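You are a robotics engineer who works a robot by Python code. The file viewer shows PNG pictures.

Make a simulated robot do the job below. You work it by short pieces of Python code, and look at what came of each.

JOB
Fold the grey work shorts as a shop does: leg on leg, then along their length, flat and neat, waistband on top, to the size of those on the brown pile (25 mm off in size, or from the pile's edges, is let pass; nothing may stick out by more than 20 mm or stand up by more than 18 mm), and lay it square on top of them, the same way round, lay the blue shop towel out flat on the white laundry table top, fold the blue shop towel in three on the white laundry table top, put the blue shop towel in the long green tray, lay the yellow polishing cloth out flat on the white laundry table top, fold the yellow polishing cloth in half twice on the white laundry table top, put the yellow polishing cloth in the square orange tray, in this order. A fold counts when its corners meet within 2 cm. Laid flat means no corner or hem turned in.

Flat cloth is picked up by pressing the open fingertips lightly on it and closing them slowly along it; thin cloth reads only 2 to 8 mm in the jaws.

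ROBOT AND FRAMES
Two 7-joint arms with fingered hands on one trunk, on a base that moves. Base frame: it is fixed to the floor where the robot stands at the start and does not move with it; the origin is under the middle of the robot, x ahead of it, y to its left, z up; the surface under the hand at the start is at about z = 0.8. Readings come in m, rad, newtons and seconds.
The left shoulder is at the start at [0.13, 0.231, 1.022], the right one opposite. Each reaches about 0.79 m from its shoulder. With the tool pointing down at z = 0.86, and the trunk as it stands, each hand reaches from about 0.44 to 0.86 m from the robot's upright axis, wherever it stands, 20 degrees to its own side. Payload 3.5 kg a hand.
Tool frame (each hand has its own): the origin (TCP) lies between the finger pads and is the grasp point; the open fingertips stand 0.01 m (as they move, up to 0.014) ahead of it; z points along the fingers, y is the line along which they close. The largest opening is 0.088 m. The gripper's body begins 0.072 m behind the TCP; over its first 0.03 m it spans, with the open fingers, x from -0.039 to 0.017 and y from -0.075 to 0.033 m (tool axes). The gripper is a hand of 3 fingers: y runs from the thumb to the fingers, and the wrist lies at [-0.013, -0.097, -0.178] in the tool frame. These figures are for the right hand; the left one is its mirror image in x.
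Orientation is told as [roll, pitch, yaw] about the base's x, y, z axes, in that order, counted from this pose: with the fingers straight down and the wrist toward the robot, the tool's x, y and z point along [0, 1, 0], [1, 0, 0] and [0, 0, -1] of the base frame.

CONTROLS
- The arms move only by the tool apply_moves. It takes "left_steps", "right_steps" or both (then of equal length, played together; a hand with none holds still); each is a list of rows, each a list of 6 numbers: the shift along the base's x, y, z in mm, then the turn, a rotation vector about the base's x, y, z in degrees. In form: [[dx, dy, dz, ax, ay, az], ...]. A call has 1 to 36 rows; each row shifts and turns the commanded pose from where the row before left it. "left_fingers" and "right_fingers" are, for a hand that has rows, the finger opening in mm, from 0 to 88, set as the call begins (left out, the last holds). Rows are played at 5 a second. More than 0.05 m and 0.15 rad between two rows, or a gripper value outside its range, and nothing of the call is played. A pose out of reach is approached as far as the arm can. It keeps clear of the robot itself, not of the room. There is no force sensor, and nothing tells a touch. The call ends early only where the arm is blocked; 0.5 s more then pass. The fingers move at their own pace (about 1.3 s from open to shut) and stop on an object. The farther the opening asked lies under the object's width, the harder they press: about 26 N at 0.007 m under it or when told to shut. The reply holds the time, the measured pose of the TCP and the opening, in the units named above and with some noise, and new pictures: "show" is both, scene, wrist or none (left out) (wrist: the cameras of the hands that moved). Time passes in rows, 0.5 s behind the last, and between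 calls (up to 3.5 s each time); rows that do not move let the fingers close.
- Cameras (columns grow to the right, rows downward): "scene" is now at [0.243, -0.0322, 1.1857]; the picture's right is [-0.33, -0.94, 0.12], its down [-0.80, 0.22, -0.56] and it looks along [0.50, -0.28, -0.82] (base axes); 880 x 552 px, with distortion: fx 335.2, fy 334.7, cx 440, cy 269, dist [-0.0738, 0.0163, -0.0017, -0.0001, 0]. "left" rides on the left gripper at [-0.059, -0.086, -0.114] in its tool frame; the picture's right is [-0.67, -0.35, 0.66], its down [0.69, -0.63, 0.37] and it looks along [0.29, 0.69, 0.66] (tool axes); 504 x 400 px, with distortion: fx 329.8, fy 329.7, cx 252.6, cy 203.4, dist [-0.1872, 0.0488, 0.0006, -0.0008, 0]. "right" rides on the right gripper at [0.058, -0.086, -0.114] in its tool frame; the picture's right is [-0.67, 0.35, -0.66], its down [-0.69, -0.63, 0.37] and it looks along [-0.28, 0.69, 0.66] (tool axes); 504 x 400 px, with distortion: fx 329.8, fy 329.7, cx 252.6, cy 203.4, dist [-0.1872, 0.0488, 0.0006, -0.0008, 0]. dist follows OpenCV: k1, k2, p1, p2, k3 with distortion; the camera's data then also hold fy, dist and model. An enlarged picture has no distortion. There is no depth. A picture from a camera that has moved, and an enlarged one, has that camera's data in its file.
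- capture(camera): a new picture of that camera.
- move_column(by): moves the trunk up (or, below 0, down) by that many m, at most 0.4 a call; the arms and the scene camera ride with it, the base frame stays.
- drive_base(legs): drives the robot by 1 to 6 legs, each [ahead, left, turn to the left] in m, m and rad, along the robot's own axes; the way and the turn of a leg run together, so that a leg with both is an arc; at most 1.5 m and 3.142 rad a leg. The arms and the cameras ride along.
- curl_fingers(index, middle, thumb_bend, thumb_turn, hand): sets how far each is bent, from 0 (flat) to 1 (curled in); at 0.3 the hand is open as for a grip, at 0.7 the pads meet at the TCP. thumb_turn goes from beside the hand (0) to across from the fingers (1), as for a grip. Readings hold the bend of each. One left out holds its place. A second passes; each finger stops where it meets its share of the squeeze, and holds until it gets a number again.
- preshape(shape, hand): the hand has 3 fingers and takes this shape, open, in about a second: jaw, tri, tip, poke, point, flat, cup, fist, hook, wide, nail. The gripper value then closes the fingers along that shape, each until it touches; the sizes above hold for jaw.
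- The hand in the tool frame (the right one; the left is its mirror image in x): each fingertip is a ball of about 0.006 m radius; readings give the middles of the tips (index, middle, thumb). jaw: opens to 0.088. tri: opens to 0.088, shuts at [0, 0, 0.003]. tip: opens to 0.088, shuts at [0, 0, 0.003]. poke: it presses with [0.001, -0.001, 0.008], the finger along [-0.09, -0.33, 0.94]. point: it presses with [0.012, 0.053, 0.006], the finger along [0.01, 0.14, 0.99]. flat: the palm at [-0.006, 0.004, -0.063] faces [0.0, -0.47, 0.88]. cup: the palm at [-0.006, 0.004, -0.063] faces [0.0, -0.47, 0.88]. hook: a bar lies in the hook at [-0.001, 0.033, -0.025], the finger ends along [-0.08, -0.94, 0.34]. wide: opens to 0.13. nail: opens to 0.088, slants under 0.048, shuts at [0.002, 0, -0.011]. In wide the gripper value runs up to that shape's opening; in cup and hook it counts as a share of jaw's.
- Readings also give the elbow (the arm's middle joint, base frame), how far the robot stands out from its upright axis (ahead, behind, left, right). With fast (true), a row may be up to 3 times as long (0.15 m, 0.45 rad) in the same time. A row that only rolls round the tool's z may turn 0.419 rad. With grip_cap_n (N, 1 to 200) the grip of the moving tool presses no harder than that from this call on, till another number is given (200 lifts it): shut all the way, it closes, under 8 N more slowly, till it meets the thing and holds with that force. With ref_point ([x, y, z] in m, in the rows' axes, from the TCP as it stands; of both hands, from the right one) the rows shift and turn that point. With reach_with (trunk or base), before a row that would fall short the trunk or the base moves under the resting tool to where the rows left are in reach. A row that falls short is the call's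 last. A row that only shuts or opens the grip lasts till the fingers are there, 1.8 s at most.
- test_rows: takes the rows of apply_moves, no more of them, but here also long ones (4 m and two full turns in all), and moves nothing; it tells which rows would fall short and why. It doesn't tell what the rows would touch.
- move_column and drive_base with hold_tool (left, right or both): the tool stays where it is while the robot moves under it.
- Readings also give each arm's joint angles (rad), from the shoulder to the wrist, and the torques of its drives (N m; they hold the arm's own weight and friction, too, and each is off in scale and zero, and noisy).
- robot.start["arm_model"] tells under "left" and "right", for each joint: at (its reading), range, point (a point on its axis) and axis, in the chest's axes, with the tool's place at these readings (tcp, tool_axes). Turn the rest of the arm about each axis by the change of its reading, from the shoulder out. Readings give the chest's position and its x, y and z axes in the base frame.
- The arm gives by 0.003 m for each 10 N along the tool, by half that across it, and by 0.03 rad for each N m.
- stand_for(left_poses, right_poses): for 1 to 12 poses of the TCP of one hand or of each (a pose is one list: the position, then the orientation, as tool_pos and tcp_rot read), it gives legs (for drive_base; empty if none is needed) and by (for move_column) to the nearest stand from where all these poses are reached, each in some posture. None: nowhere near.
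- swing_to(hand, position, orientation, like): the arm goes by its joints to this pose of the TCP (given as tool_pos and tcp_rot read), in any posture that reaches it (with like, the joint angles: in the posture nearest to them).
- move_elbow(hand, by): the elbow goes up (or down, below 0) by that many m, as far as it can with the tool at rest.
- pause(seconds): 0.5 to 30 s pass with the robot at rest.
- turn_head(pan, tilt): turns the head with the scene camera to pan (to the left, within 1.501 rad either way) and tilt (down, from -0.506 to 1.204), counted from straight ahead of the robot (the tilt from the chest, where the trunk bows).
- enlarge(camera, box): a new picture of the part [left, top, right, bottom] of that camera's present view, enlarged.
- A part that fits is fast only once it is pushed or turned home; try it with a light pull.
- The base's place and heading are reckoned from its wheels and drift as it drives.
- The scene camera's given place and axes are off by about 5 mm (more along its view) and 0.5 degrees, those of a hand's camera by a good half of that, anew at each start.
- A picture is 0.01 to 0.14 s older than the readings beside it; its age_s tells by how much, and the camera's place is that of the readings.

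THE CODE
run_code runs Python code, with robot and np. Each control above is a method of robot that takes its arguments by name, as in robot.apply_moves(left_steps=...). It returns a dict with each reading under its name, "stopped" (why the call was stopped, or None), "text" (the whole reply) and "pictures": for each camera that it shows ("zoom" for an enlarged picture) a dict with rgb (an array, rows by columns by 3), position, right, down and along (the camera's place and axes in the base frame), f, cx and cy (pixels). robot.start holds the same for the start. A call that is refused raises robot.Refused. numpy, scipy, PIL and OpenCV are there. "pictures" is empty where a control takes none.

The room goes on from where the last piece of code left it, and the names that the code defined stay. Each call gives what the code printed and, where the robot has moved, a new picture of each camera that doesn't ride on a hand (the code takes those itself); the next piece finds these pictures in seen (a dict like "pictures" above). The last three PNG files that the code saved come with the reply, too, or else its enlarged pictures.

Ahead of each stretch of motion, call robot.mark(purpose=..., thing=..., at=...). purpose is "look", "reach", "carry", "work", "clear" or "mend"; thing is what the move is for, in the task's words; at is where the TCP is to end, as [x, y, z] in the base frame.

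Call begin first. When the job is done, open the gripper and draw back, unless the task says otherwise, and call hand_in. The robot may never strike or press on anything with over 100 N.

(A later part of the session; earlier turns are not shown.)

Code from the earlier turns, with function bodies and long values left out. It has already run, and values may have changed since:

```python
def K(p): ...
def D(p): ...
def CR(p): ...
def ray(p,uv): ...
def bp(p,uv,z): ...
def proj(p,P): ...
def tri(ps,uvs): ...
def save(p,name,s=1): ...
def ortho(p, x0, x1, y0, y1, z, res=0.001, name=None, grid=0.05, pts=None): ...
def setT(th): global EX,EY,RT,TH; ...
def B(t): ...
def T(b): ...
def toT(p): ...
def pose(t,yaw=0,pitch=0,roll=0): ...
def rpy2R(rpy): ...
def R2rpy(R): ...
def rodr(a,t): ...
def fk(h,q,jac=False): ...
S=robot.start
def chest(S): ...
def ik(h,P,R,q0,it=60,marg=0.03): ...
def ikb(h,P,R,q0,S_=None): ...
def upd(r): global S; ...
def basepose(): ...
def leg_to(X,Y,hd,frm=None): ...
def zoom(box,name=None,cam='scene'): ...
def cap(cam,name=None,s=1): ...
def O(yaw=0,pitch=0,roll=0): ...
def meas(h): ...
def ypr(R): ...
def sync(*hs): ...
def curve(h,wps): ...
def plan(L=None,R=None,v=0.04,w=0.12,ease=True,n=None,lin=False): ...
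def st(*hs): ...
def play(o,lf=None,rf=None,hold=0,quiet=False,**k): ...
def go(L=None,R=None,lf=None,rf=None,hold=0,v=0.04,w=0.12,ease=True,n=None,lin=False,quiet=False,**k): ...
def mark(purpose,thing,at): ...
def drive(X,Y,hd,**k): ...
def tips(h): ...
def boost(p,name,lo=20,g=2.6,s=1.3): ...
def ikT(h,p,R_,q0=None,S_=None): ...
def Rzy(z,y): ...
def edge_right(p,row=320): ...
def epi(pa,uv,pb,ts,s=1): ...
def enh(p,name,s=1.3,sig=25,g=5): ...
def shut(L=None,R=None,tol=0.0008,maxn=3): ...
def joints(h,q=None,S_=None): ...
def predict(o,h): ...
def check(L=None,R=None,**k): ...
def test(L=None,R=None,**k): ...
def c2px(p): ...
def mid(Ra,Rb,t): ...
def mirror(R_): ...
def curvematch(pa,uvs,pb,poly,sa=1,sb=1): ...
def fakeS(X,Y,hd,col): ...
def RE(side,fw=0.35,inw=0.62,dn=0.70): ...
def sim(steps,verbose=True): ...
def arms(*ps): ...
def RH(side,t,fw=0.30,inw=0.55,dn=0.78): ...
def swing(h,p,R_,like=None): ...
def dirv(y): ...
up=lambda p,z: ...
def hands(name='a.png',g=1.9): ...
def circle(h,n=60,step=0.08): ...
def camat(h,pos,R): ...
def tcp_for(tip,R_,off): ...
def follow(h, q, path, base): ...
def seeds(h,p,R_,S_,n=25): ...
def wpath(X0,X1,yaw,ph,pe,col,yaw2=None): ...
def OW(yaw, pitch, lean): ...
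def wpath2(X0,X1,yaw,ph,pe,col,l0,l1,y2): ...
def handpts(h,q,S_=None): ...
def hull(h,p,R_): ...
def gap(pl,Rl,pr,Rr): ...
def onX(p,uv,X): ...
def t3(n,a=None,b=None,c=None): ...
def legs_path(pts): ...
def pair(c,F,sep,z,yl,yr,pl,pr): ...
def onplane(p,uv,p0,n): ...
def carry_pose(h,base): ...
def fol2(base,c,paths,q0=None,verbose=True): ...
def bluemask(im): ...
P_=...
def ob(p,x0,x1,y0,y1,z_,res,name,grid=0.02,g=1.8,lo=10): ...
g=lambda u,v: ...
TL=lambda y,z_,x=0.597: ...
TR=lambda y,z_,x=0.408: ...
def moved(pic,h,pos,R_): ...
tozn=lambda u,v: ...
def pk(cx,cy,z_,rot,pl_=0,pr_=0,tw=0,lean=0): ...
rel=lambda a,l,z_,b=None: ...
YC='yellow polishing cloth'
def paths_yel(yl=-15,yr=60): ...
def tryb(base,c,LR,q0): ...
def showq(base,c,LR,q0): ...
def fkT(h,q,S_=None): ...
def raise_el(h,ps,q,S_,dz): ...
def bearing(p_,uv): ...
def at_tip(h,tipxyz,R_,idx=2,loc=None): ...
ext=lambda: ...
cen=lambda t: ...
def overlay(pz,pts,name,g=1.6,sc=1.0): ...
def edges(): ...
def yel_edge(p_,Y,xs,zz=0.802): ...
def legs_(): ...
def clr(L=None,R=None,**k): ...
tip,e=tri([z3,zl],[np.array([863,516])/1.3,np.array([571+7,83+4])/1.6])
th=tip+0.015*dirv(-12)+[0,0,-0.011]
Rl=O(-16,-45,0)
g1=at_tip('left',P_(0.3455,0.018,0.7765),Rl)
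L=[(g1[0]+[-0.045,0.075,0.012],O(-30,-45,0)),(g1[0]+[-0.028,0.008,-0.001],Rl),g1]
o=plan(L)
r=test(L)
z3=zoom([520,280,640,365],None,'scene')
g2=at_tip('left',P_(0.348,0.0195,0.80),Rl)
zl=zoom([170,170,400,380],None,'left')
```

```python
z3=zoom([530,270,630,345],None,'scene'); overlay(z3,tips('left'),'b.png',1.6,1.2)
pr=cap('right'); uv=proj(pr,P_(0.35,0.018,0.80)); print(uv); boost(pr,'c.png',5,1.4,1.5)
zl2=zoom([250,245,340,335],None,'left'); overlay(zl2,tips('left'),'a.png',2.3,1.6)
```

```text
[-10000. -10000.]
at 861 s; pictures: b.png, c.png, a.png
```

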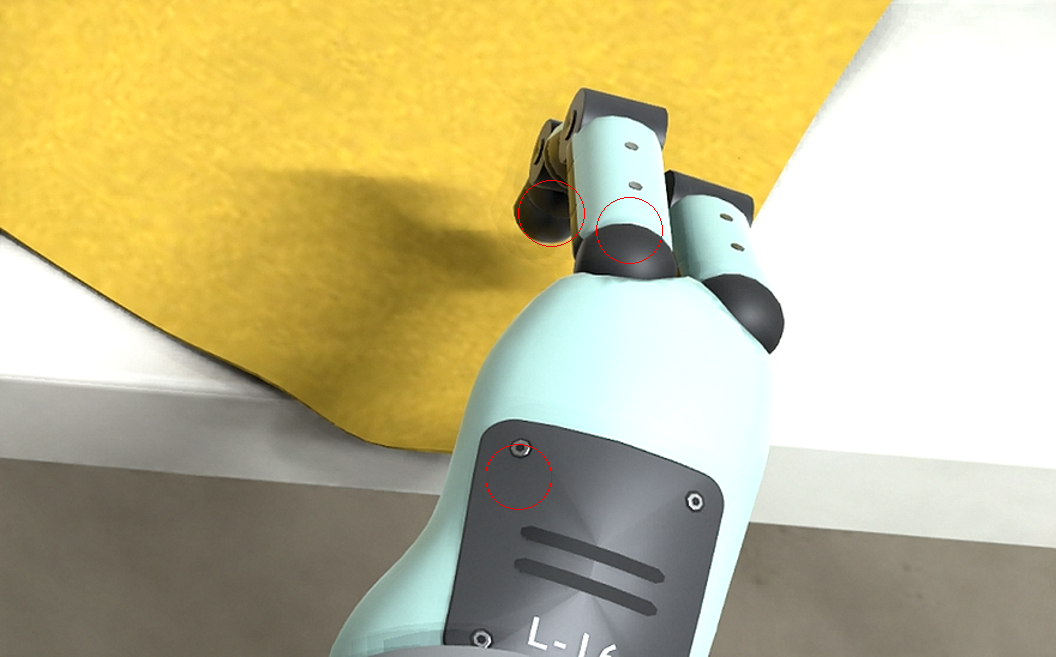

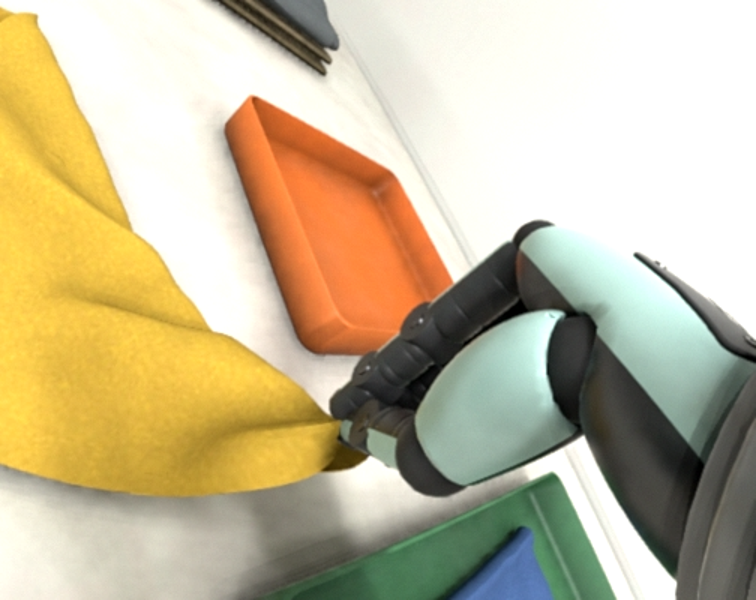

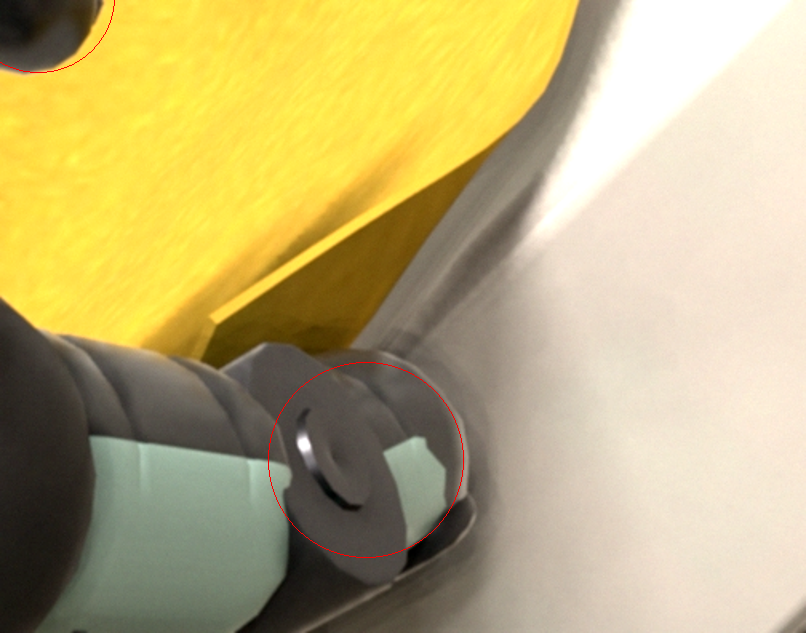

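```python
print(onplane(zl2,np.array([211,320])/1.6,P_(0,0.016,0),np.array([0,1.,0])).round(4))
g3=at_tip('left',P_(0.3525,0.0205,0.805),Rl,loc=[0,-0.007,0.003]); print(g3[0])
go([g3],lf=0,n=3,hold=3,ease=False,grip_cap_n=12,quiet=True); shut(L=1)
zl=zoom([170,170,400,380],None,'left'); overlay(zl,tips('left'),'a.png',1.6,1.6); print(tips('left').round(4))
```

```text
[0.3355 0.016  0.8152]
[0.3552 0.0197 0.8121]
left at [0.3549 0.019  0.8126] ypr [-16.4 -44.6   0.2] err [-0.3 -0.7  0.5] w 0.0 q [ 0.9  -0.01 -1.24  1.61 -0.28 -1.61  1.83]
[[[-0.0037, 0.0002, 0.0032], [0.0089, -0.0015, 0.0039], [0.0001, -0.0065, 0.0026]]]
[[0.3562 0.0148 0.8105]
 [0.359  0.0271 0.8088]
 [0.3523 0.0199 0.8062]]
at 863 s; pictures: scene, a.png
```

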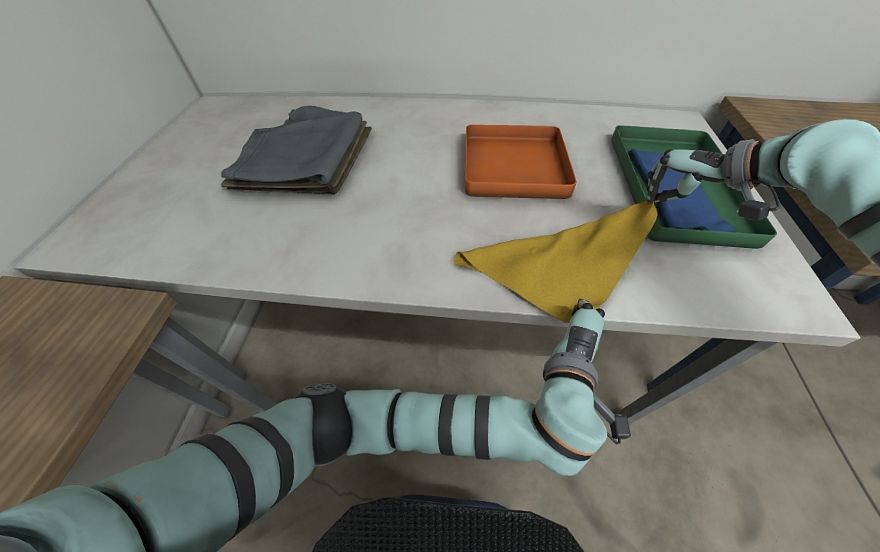

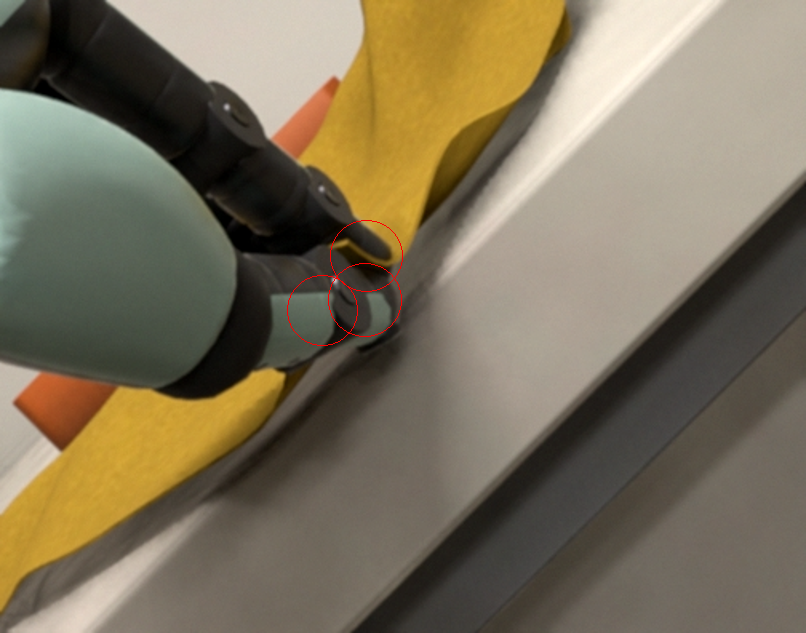

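```python
mark('work',YC,P_(0.35,0.15,0.84))
L=[(P_(0.362,0.05,0.86),O(-20,-42,0)),(P_(0.375,0.16,0.985),O(-32,-35,0)),(P_(0.355,0.27,1.125),O(-42,-28,0))]
R=[(P_(0.527,-0.09,0.94),O(45,-17,0)),(P_(0.47,-0.05,1.01),O(42,-21,0)),(P_(0.36,0.032,1.108),O(36,-25,0))]
print([round(float(np.linalg.norm(a[0]-b[0])),3) for a,b in zip(L,R)])
r=test(L,R,v=0.028); c_=clr(L,R,v=0.028); o=plan(L,R,v=0.028); print(np.linalg.norm(o['left'][1]-o['right'][1],axis=1).round(3))
if 'every row' in r['text'] and c_['gap']>0.02: go(L,R,v=0.028)
```

```text
[0.231, 0.232, 0.239]
16 rows: every row is in reach
{'left': 0.154, 'right': 0.223, 'gap': 0.152}
[0.236 0.234 0.232 0.23  0.229 0.228 0.228 0.229 0.23  0.232 0.234 0.236
 0.237 0.237 0.238 0.238 0.239]
left at [0.3539 0.2695 1.126 ] ypr [-42.  -27.7   0.2] err [-1.1 -0.5  1. ] w 0.0 q [ 1.3   0.86 -0.23  2.31  1.69 -1.82  1.24]
right at [0.3624 0.034  1.1104] ypr [ 36.  -24.8   0.1] err [2.4 2.  2.4] w 0.0001 q [ 1.31  1.6  -0.52  2.31  1.73 -1.05  0.94]
at 867 s; pictures: scene
```

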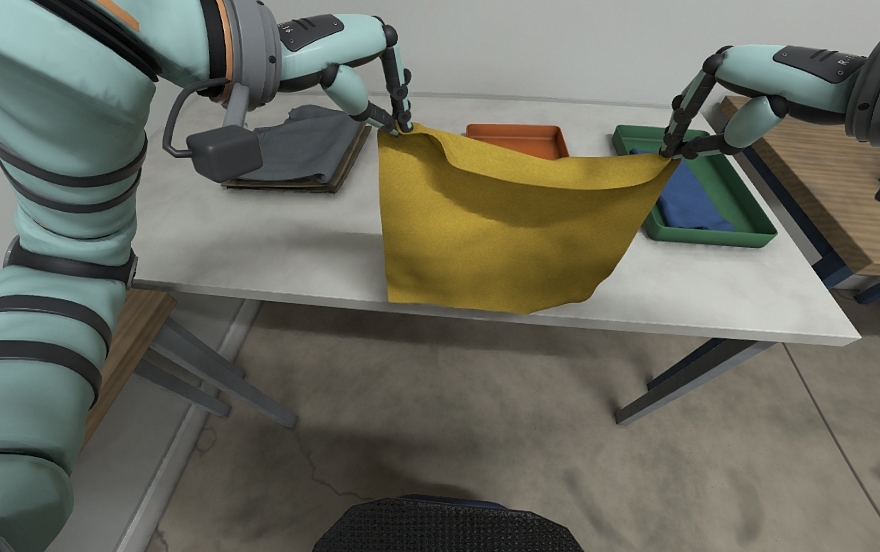

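```python
zh=zoom([350,95,720,335],None,'scene'); boost(zh,'b.png',5,1.5,1.5)
pl=cap('left');pr=cap('right'); boost({'rgb':np.hstack([pl['rgb'],pr['rgb']])},'c.png',5,1.4,1.5)
zq=zoom([620,125,710,195],None,'scene'); boost(zq,'a.png',5,1.8,1.2)
print(tips('left').round(3),tips('right').round(3))
```

```text
[[0.35  0.266 1.124]
 [0.359 0.274 1.122]
 [0.352 0.272 1.122]] [[0.356 0.033 1.108]
 [0.364 0.023 1.107]
 [0.358 0.029 1.107]]
at 867 s; pictures: b.png, c.png, a.png
```

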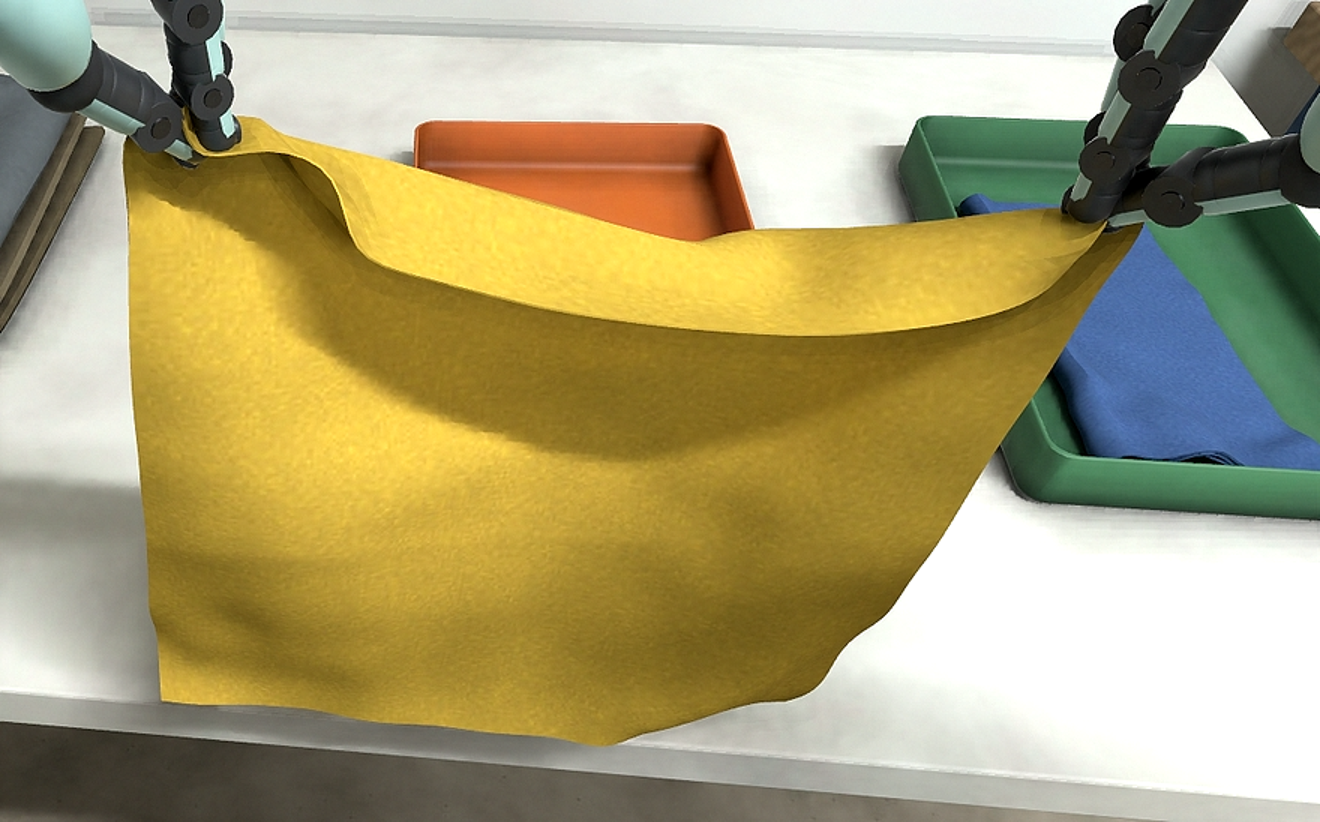

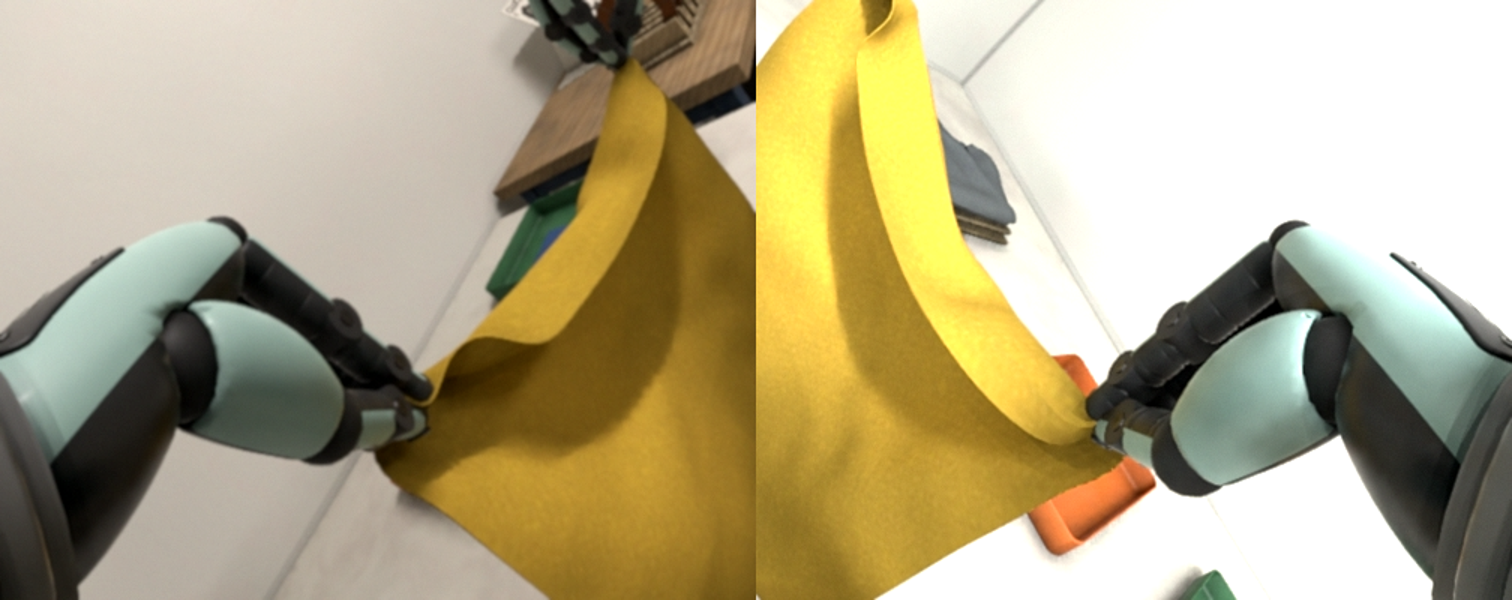

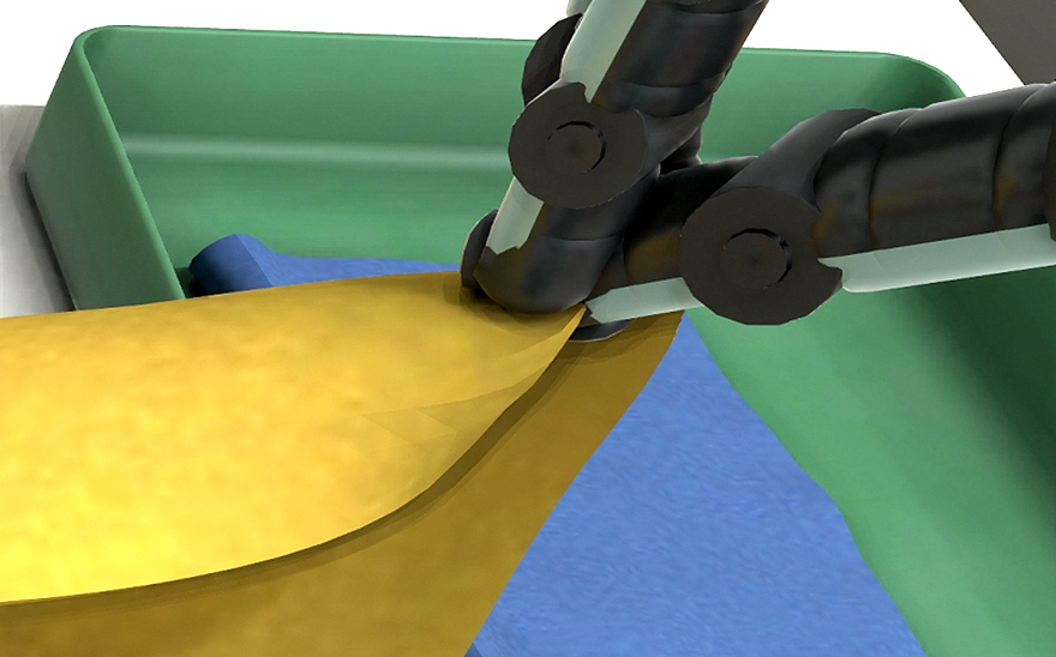

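```python
for u in [(162,701),(610,745),(815,690)]: print([onplane(zh,np.array(u)/1.5,P_(X,0,0),np.array([1.,0,0])).round(3) for X in (0.33,0.355,0.38)])
L=[(P_(0.315,0.277,1.115),O(-42,-16,0)),(P_(0.305,0.278,1.035),O(-42,-14,0))]
R=[(P_(0.319,0.026,1.103),O(38,-15,0)),(P_(0.308,0.025,1.025),O(40,-14,0))]
r=test(L,R,v=0.02); c_=clr(L,R,v=0.02); check(L,R,v=0.02)
```

```text
[array([0.33 , 0.313, 0.862]), array([0.355, 0.324, 0.82 ]), array([0.38 , 0.335, 0.778])]
[array([0.33 , 0.113, 0.85 ]), array([0.355, 0.103, 0.807]), array([0.38 , 0.094, 0.764])]
[array([0.33 , 0.042, 0.904]), array([0.355, 0.025, 0.867]), array([0.38 , 0.009, 0.83 ])]
8 rows: every row is in reach
{'left': 0.247, 'right': 0.361, 'gap': 0.152}
left model ok True min elbow [0.219 0.616 1.022] min wrist z 1.15 q_end [ 1.2   0.93 -0.37  2.45  1.76 -1.89  1.38]
right model ok True min elbow [ 0.096 -0.312  1.147] min wrist z 1.14 q_end [ 1.15  1.7  -0.57  2.47  1.73 -0.98  0.87]
8 rows: every row is in reach
at 867 s; pictures: scene
```

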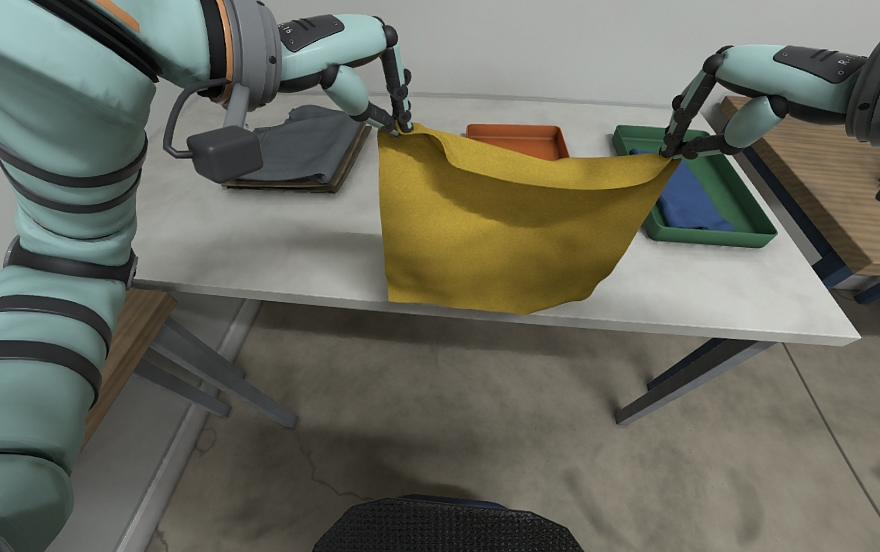

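```python
go(L,R,n=12)
zh=zoom([330,120,760,440],None,'scene'); boost(zh,'b.png',5,1.5,1.5)
pl=cap('left');pr=cap('right'); boost({'rgb':np.hstack([pl['rgb'],pr['rgb']])},'c.png',5,1.4,1.5)
```

```text
left at [0.3041 0.2776 1.0337] ypr [-42.2 -14.2   0.1] err [-0.9 -0.4 -1.3] w 0.0 q [ 1.2   0.94 -0.37  2.47  1.78 -1.9   1.4 ]
right at [0.3092 0.0247 1.0267] ypr [ 39.6 -13.9   0.1] err [ 1.2 -0.3  1.7] w 0.0001 q [ 1.15  1.71 -0.55  2.48  1.74 -0.98  0.89]
at 870 s; pictures: scene, b.png, c.png
```

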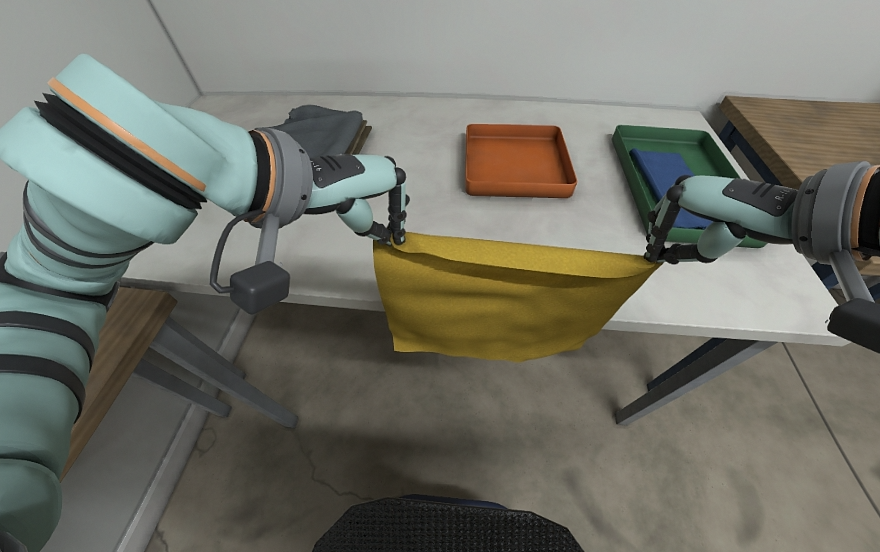

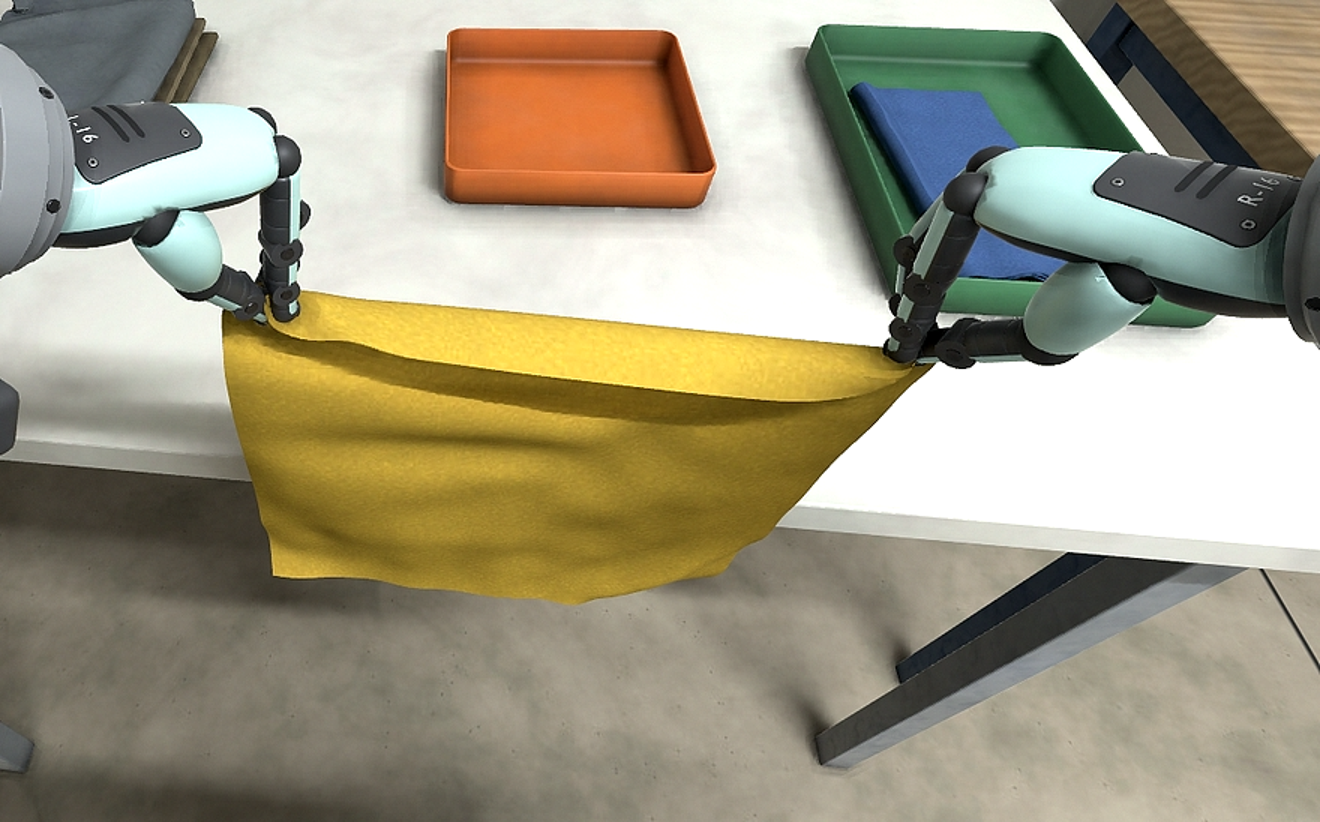

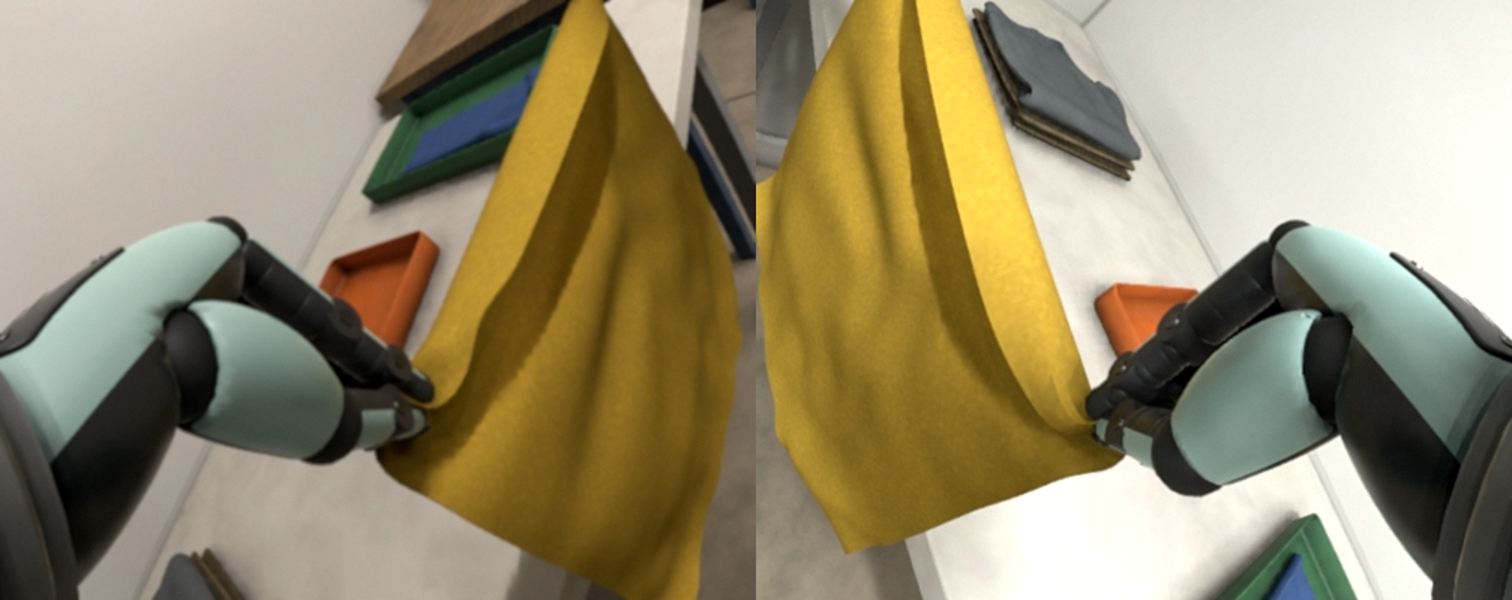

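```python
L=[(P_(0.375,0.277,1.012),O(-42,-12,0)),(P_(0.46,0.277,0.96),O(-41,-10,0)),(P_(0.54,0.277,0.908),O(-40,-8,0))]
R=[(P_(0.377,0.026,1.004),O(40,-12,0)),(P_(0.461,0.026,0.952),O(40,-10,0)),(P_(0.54,0.026,0.90),O(40,-8,0))]
ok=check(L,R,v=0.022); clr(L,R,v=0.022)
if ok: go(L,R,v=0.022)
zh=zoom([350,170,690,360],None,'scene'); boost(zh,'b.png',5,1.5,1.5)
pl=cap('left');pr=cap('right'); boost({'rgb':np.hstack([pl['rgb'],pr['rgb']])},'c.png',5,1.4,1.5)
ob(zh,0.30,0.62,-0.04,0.36,0.80,0.0005,'a.png',grid=0.02,g=1.4)
```

```text
left model ok True min elbow [0.237 0.528 0.948] min wrist z 1.032 q_end [ 1.15  0.52 -0.4   1.45  1.32 -1.53  0.45]
right model ok True min elbow [ 0.218 -0.219  1.029] min wrist z 1.024 q_end [ 1.25  0.97 -0.83  1.48  1.65 -1.08  0.28]
14 rows: every row is in reach
{'left': 0.191, 'right': 0.224, 'gap': 0.147}
left at [0.5393 0.2755 0.9085] ypr [-39.9  -7.8   0. ] err [-0.7 -1.5  0.5] w 0.0 q [ 1.15  0.54 -0.42  1.49  1.33 -1.53  0.48]
right at [0.5417 0.0264 0.8999] ypr [39.6 -8.   0.1] err [ 1.7  0.4 -0.1] w 0.0001 q [ 1.25  0.99 -0.83  1.5   1.64 -1.09  0.3 ]
at 875 s; pictures: scene, b.png, c.png, a.png
```

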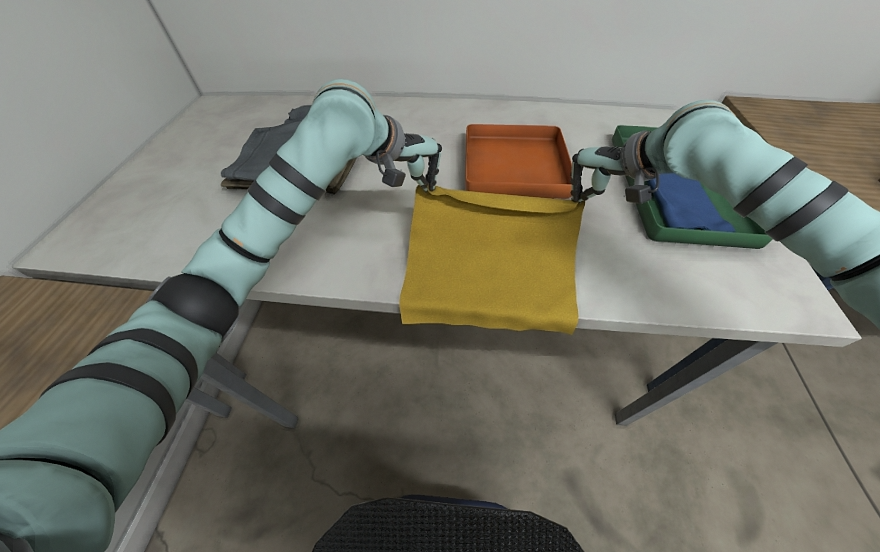

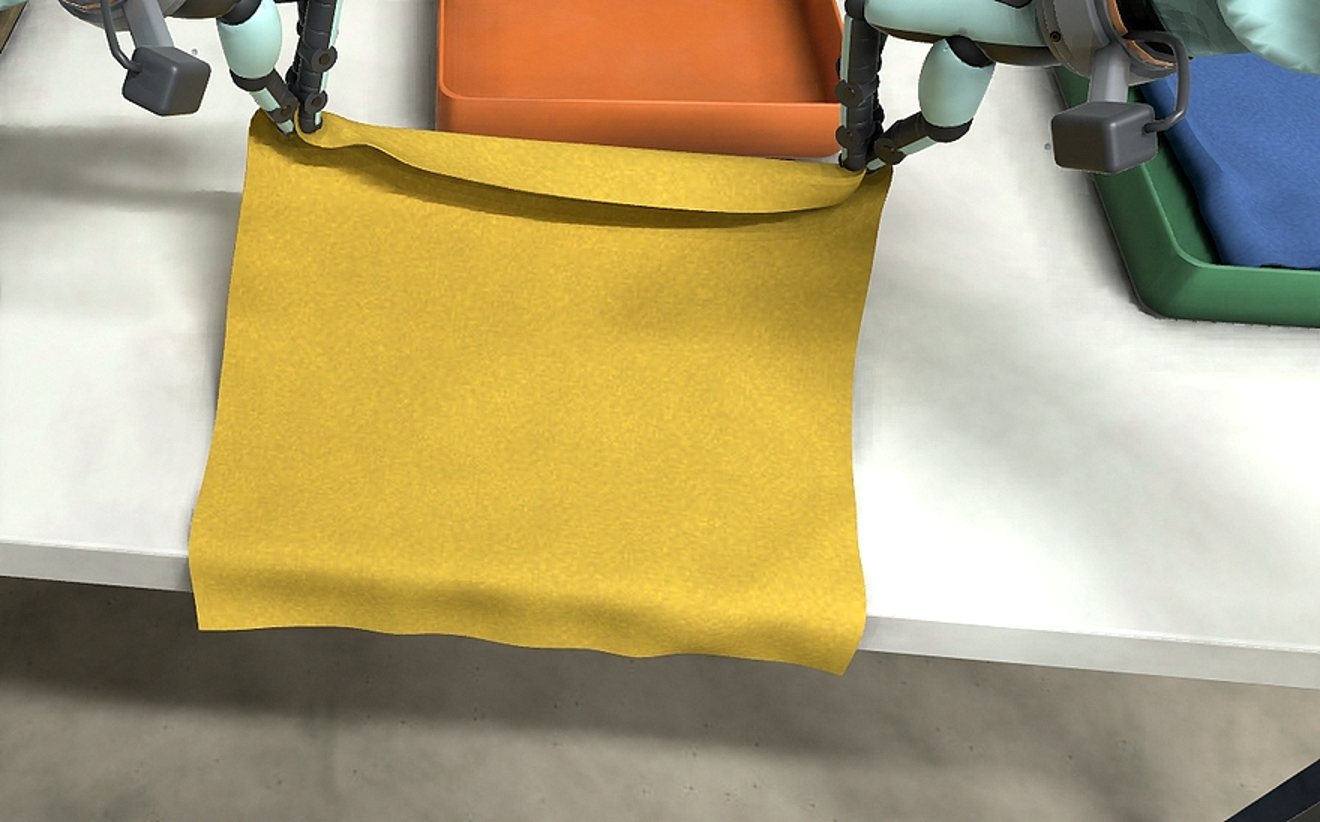

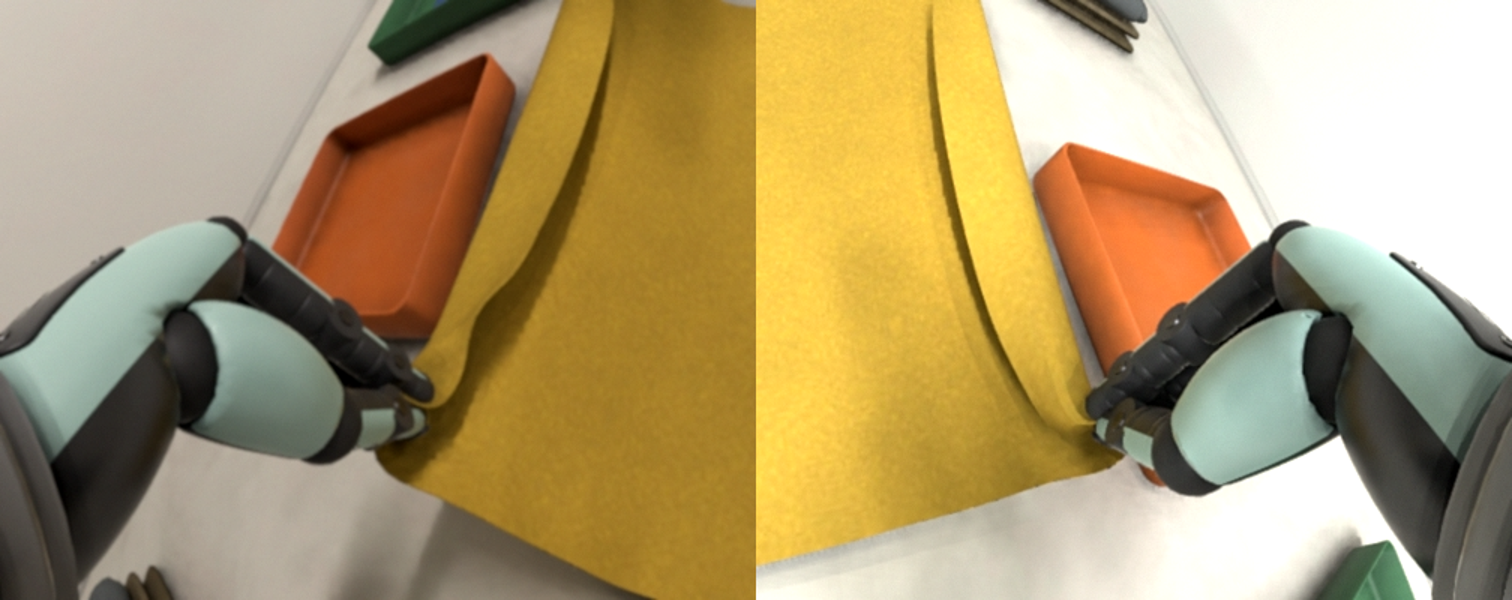

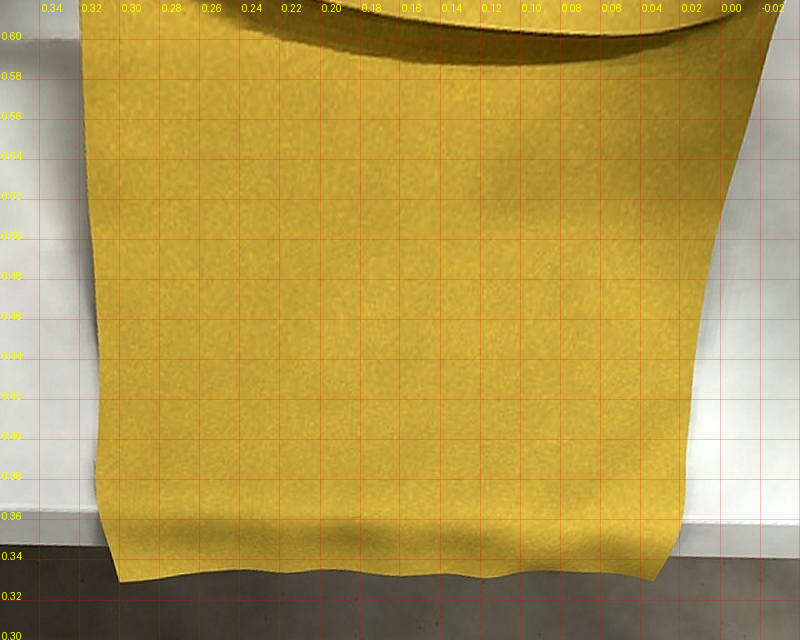

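```python
L=[(P_(0.598,0.277,0.912),O(-39,-10,0))]; R=[(P_(0.592,0.026,0.904),O(40,-10,0))]
if check(L,R,n=5): go(L,R,n=5)
zh=zoom([350,150,690,350],None,'scene'); boost(zh,'b.png',5,1.5,1.5)
ob(zh,0.32,0.60,-0.04,0.36,0.802,0.0004,'a.png',grid=0.02,g=1.4)
```

```text
left model ok True min elbow [0.244 0.518 0.951] min wrist z 1.032 q_end [ 1.28  0.46 -0.4   1.14  1.29 -1.37  0.24]
right model ok True min elbow [ 0.235 -0.198  1.027] min wrist z 1.024 q_end [ 1.33  0.84 -0.8   1.19  1.71 -1.07  0.07]
5 rows: every row is in reach
left at [0.5966 0.2757 0.9127] ypr [-39.2  -9.6   0.2] err [-1.4 -1.3  0.7] w 0.0 q [ 1.27  0.47 -0.4   1.18  1.3  -1.4   0.27]
right at [0.5948 0.0259 0.9038] ypr [39.9 -9.9  0.1] err [ 2.8 -0.1 -0.2] w 0.0001 q [ 1.33  0.85 -0.8   1.21  1.7  -1.08  0.09]
at 876 s; pictures: scene, b.png, a.png
```

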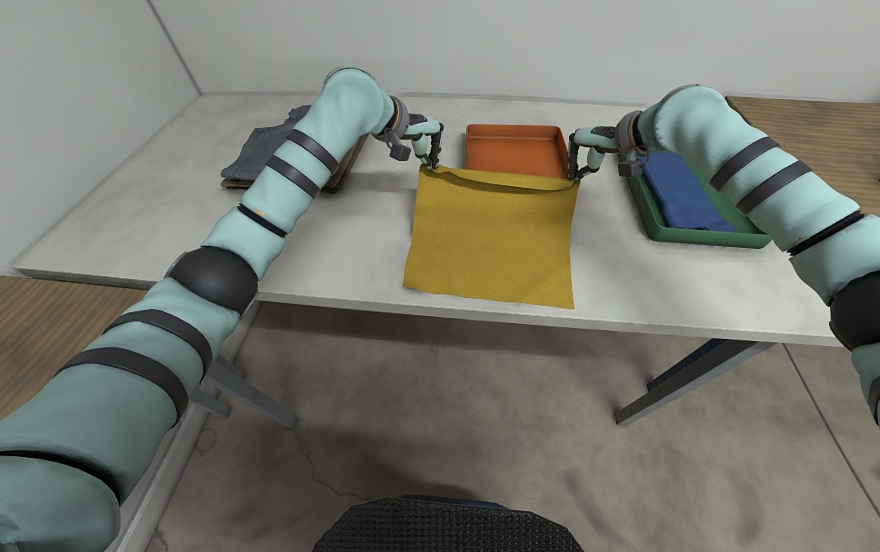

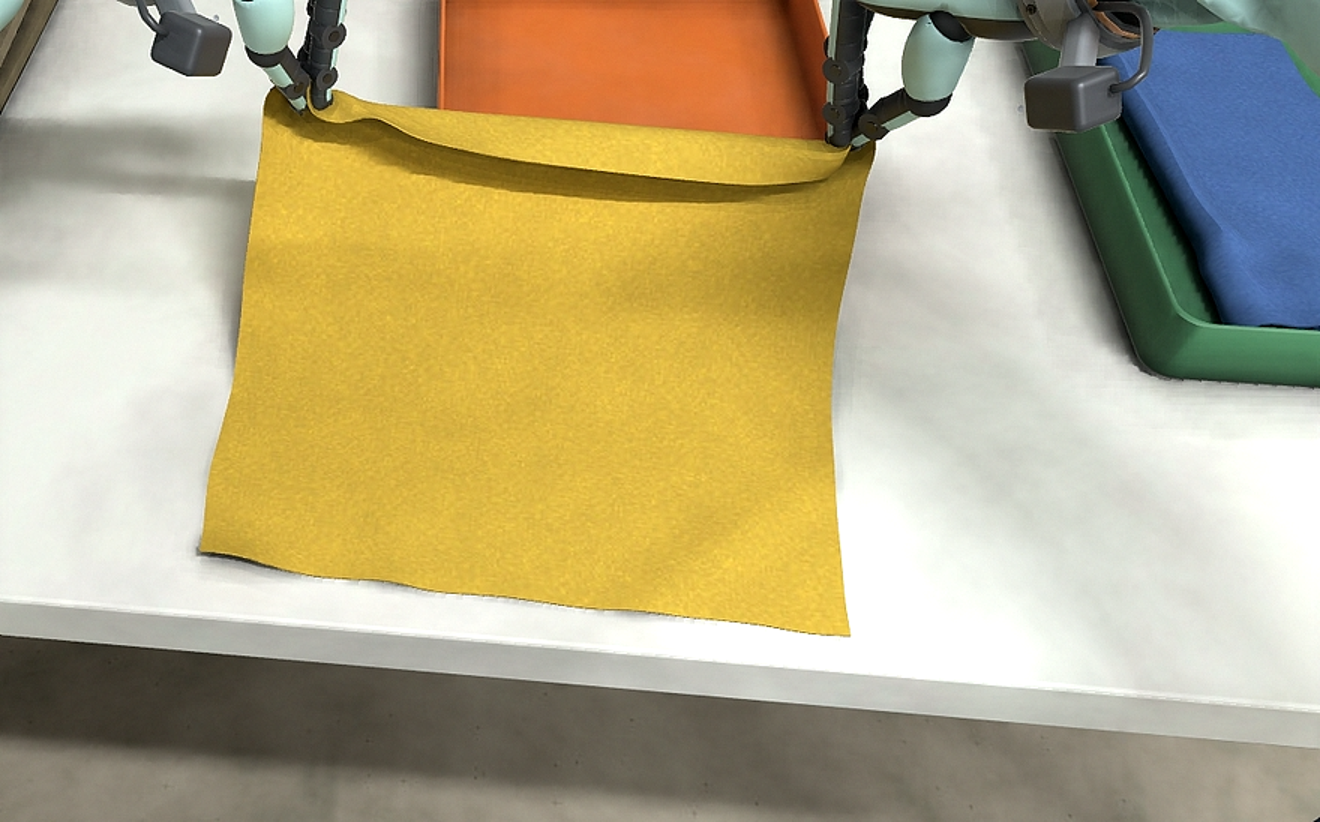

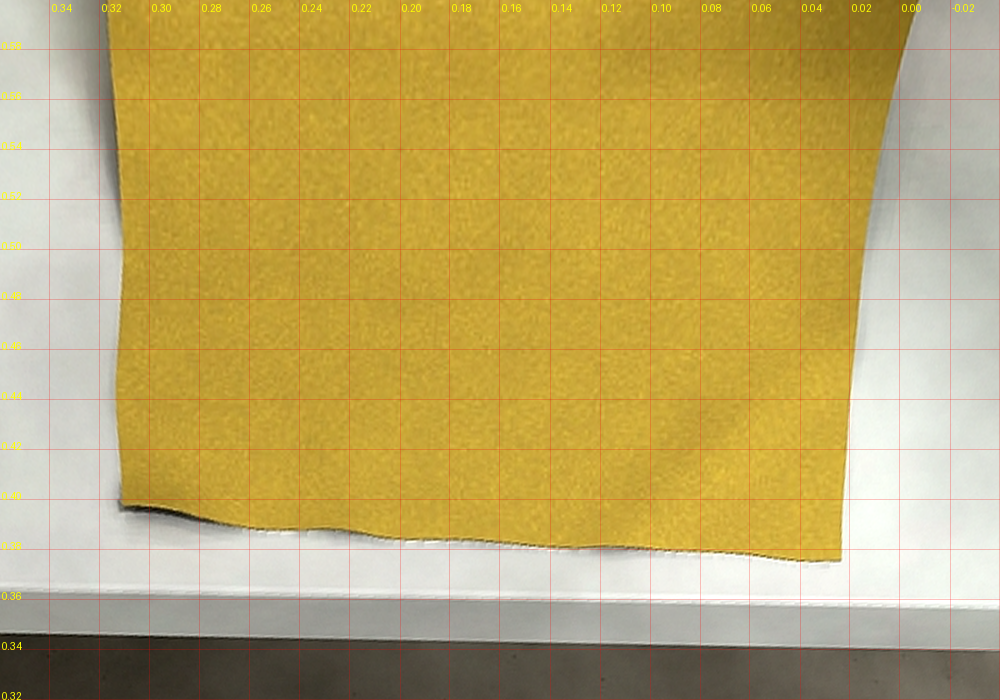

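```python
st()
p=cap('scene','s.png')
hands('h.png',1.0)
```

```text
left at [0.5966 0.2757 0.9127] ypr [-39.2  -9.6   0.2] err [-1.4 -1.3  0.7] w 0.0 q [ 1.27  0.47 -0.4   1.18  1.3  -1.4   0.27]
right at [0.5948 0.0259 0.9038] ypr [39.9 -9.9  0.1] err [ 2.8 -0.1 -0.2] w 0.0001 q [ 1.33  0.85 -0.8   1.21  1.7  -1.08  0.09]
at 876 s; pictures: s.png, h.png
```

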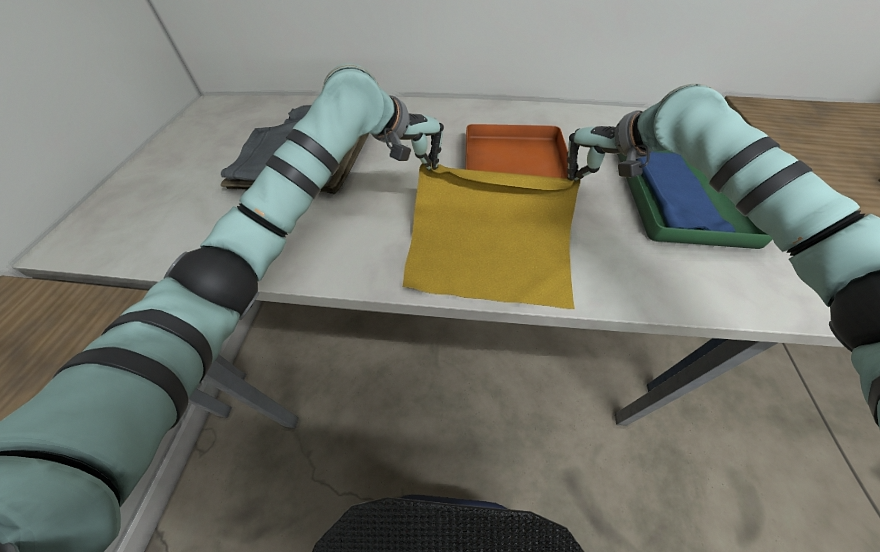

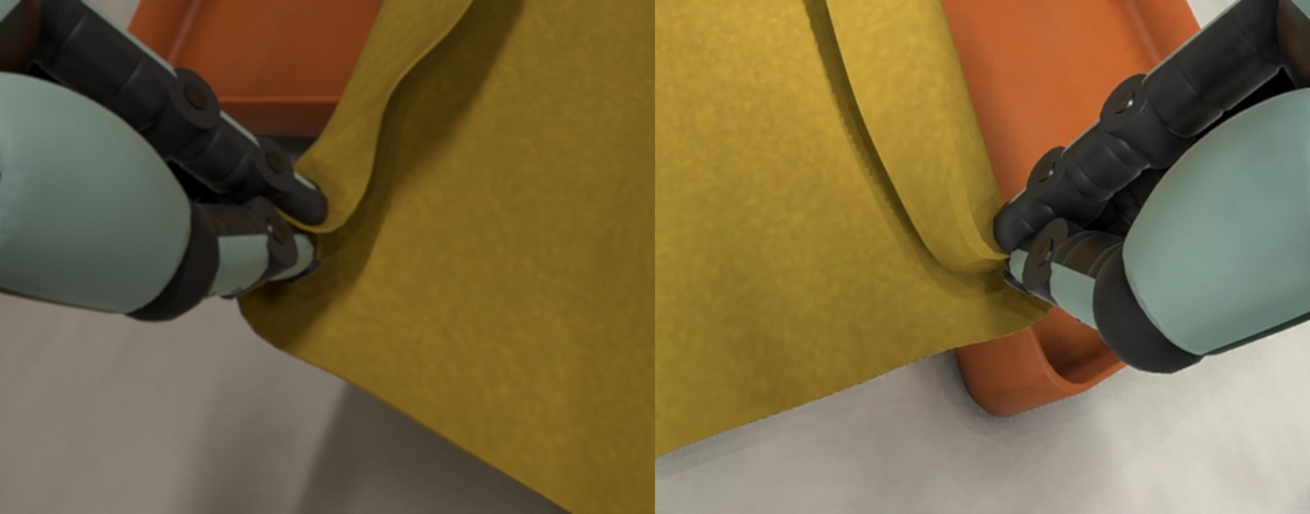

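```python
p=zoom([380,140,620,330],'z.png')
ob(p,0.34,0.62,-0.02,0.36,0.802,0.0004,'o.png',grid=0.02,g=1.2)
L=[(P_(0.56,0.278,0.914),O(-40,-14,0)),(P_(0.515,0.282,0.908),O(-42,-20,0)),(P_(0.47,0.285,0.888),O(-44,-26,0)),(P_(0.44,0.287,0.858),O(-45,-32,0))]
R=[(P_(0.556,0.030,0.905),O(40,-14,0)),(P_(0.51,0.035,0.900),O(42,-20,0)),(P_(0.464,0.039,0.882),O(44,-26,0)),(P_(0.434,0.042,0.855),O(45,-32,0))]
print(check(L,R,v=0.015)); clr(L,R,v=0.015)
```

```text
left model ok True min elbow [0.109 0.572 0.842] min wrist z 0.938 q_end [ 0.56  0.56 -0.28  1.99  1.1  -1.01  0.15]
right model ok True min elbow [ 0.105 -0.285  0.956] min wrist z 0.935 q_end [ 0.66  1.1  -0.6   1.99  1.16 -0.47  0.23]
13 rows: every row is in reach
False
{'left': 0.138, 'right': 0.135, 'gap': 0.149}
at 876 s; pictures: scene, z.png, o.png
```

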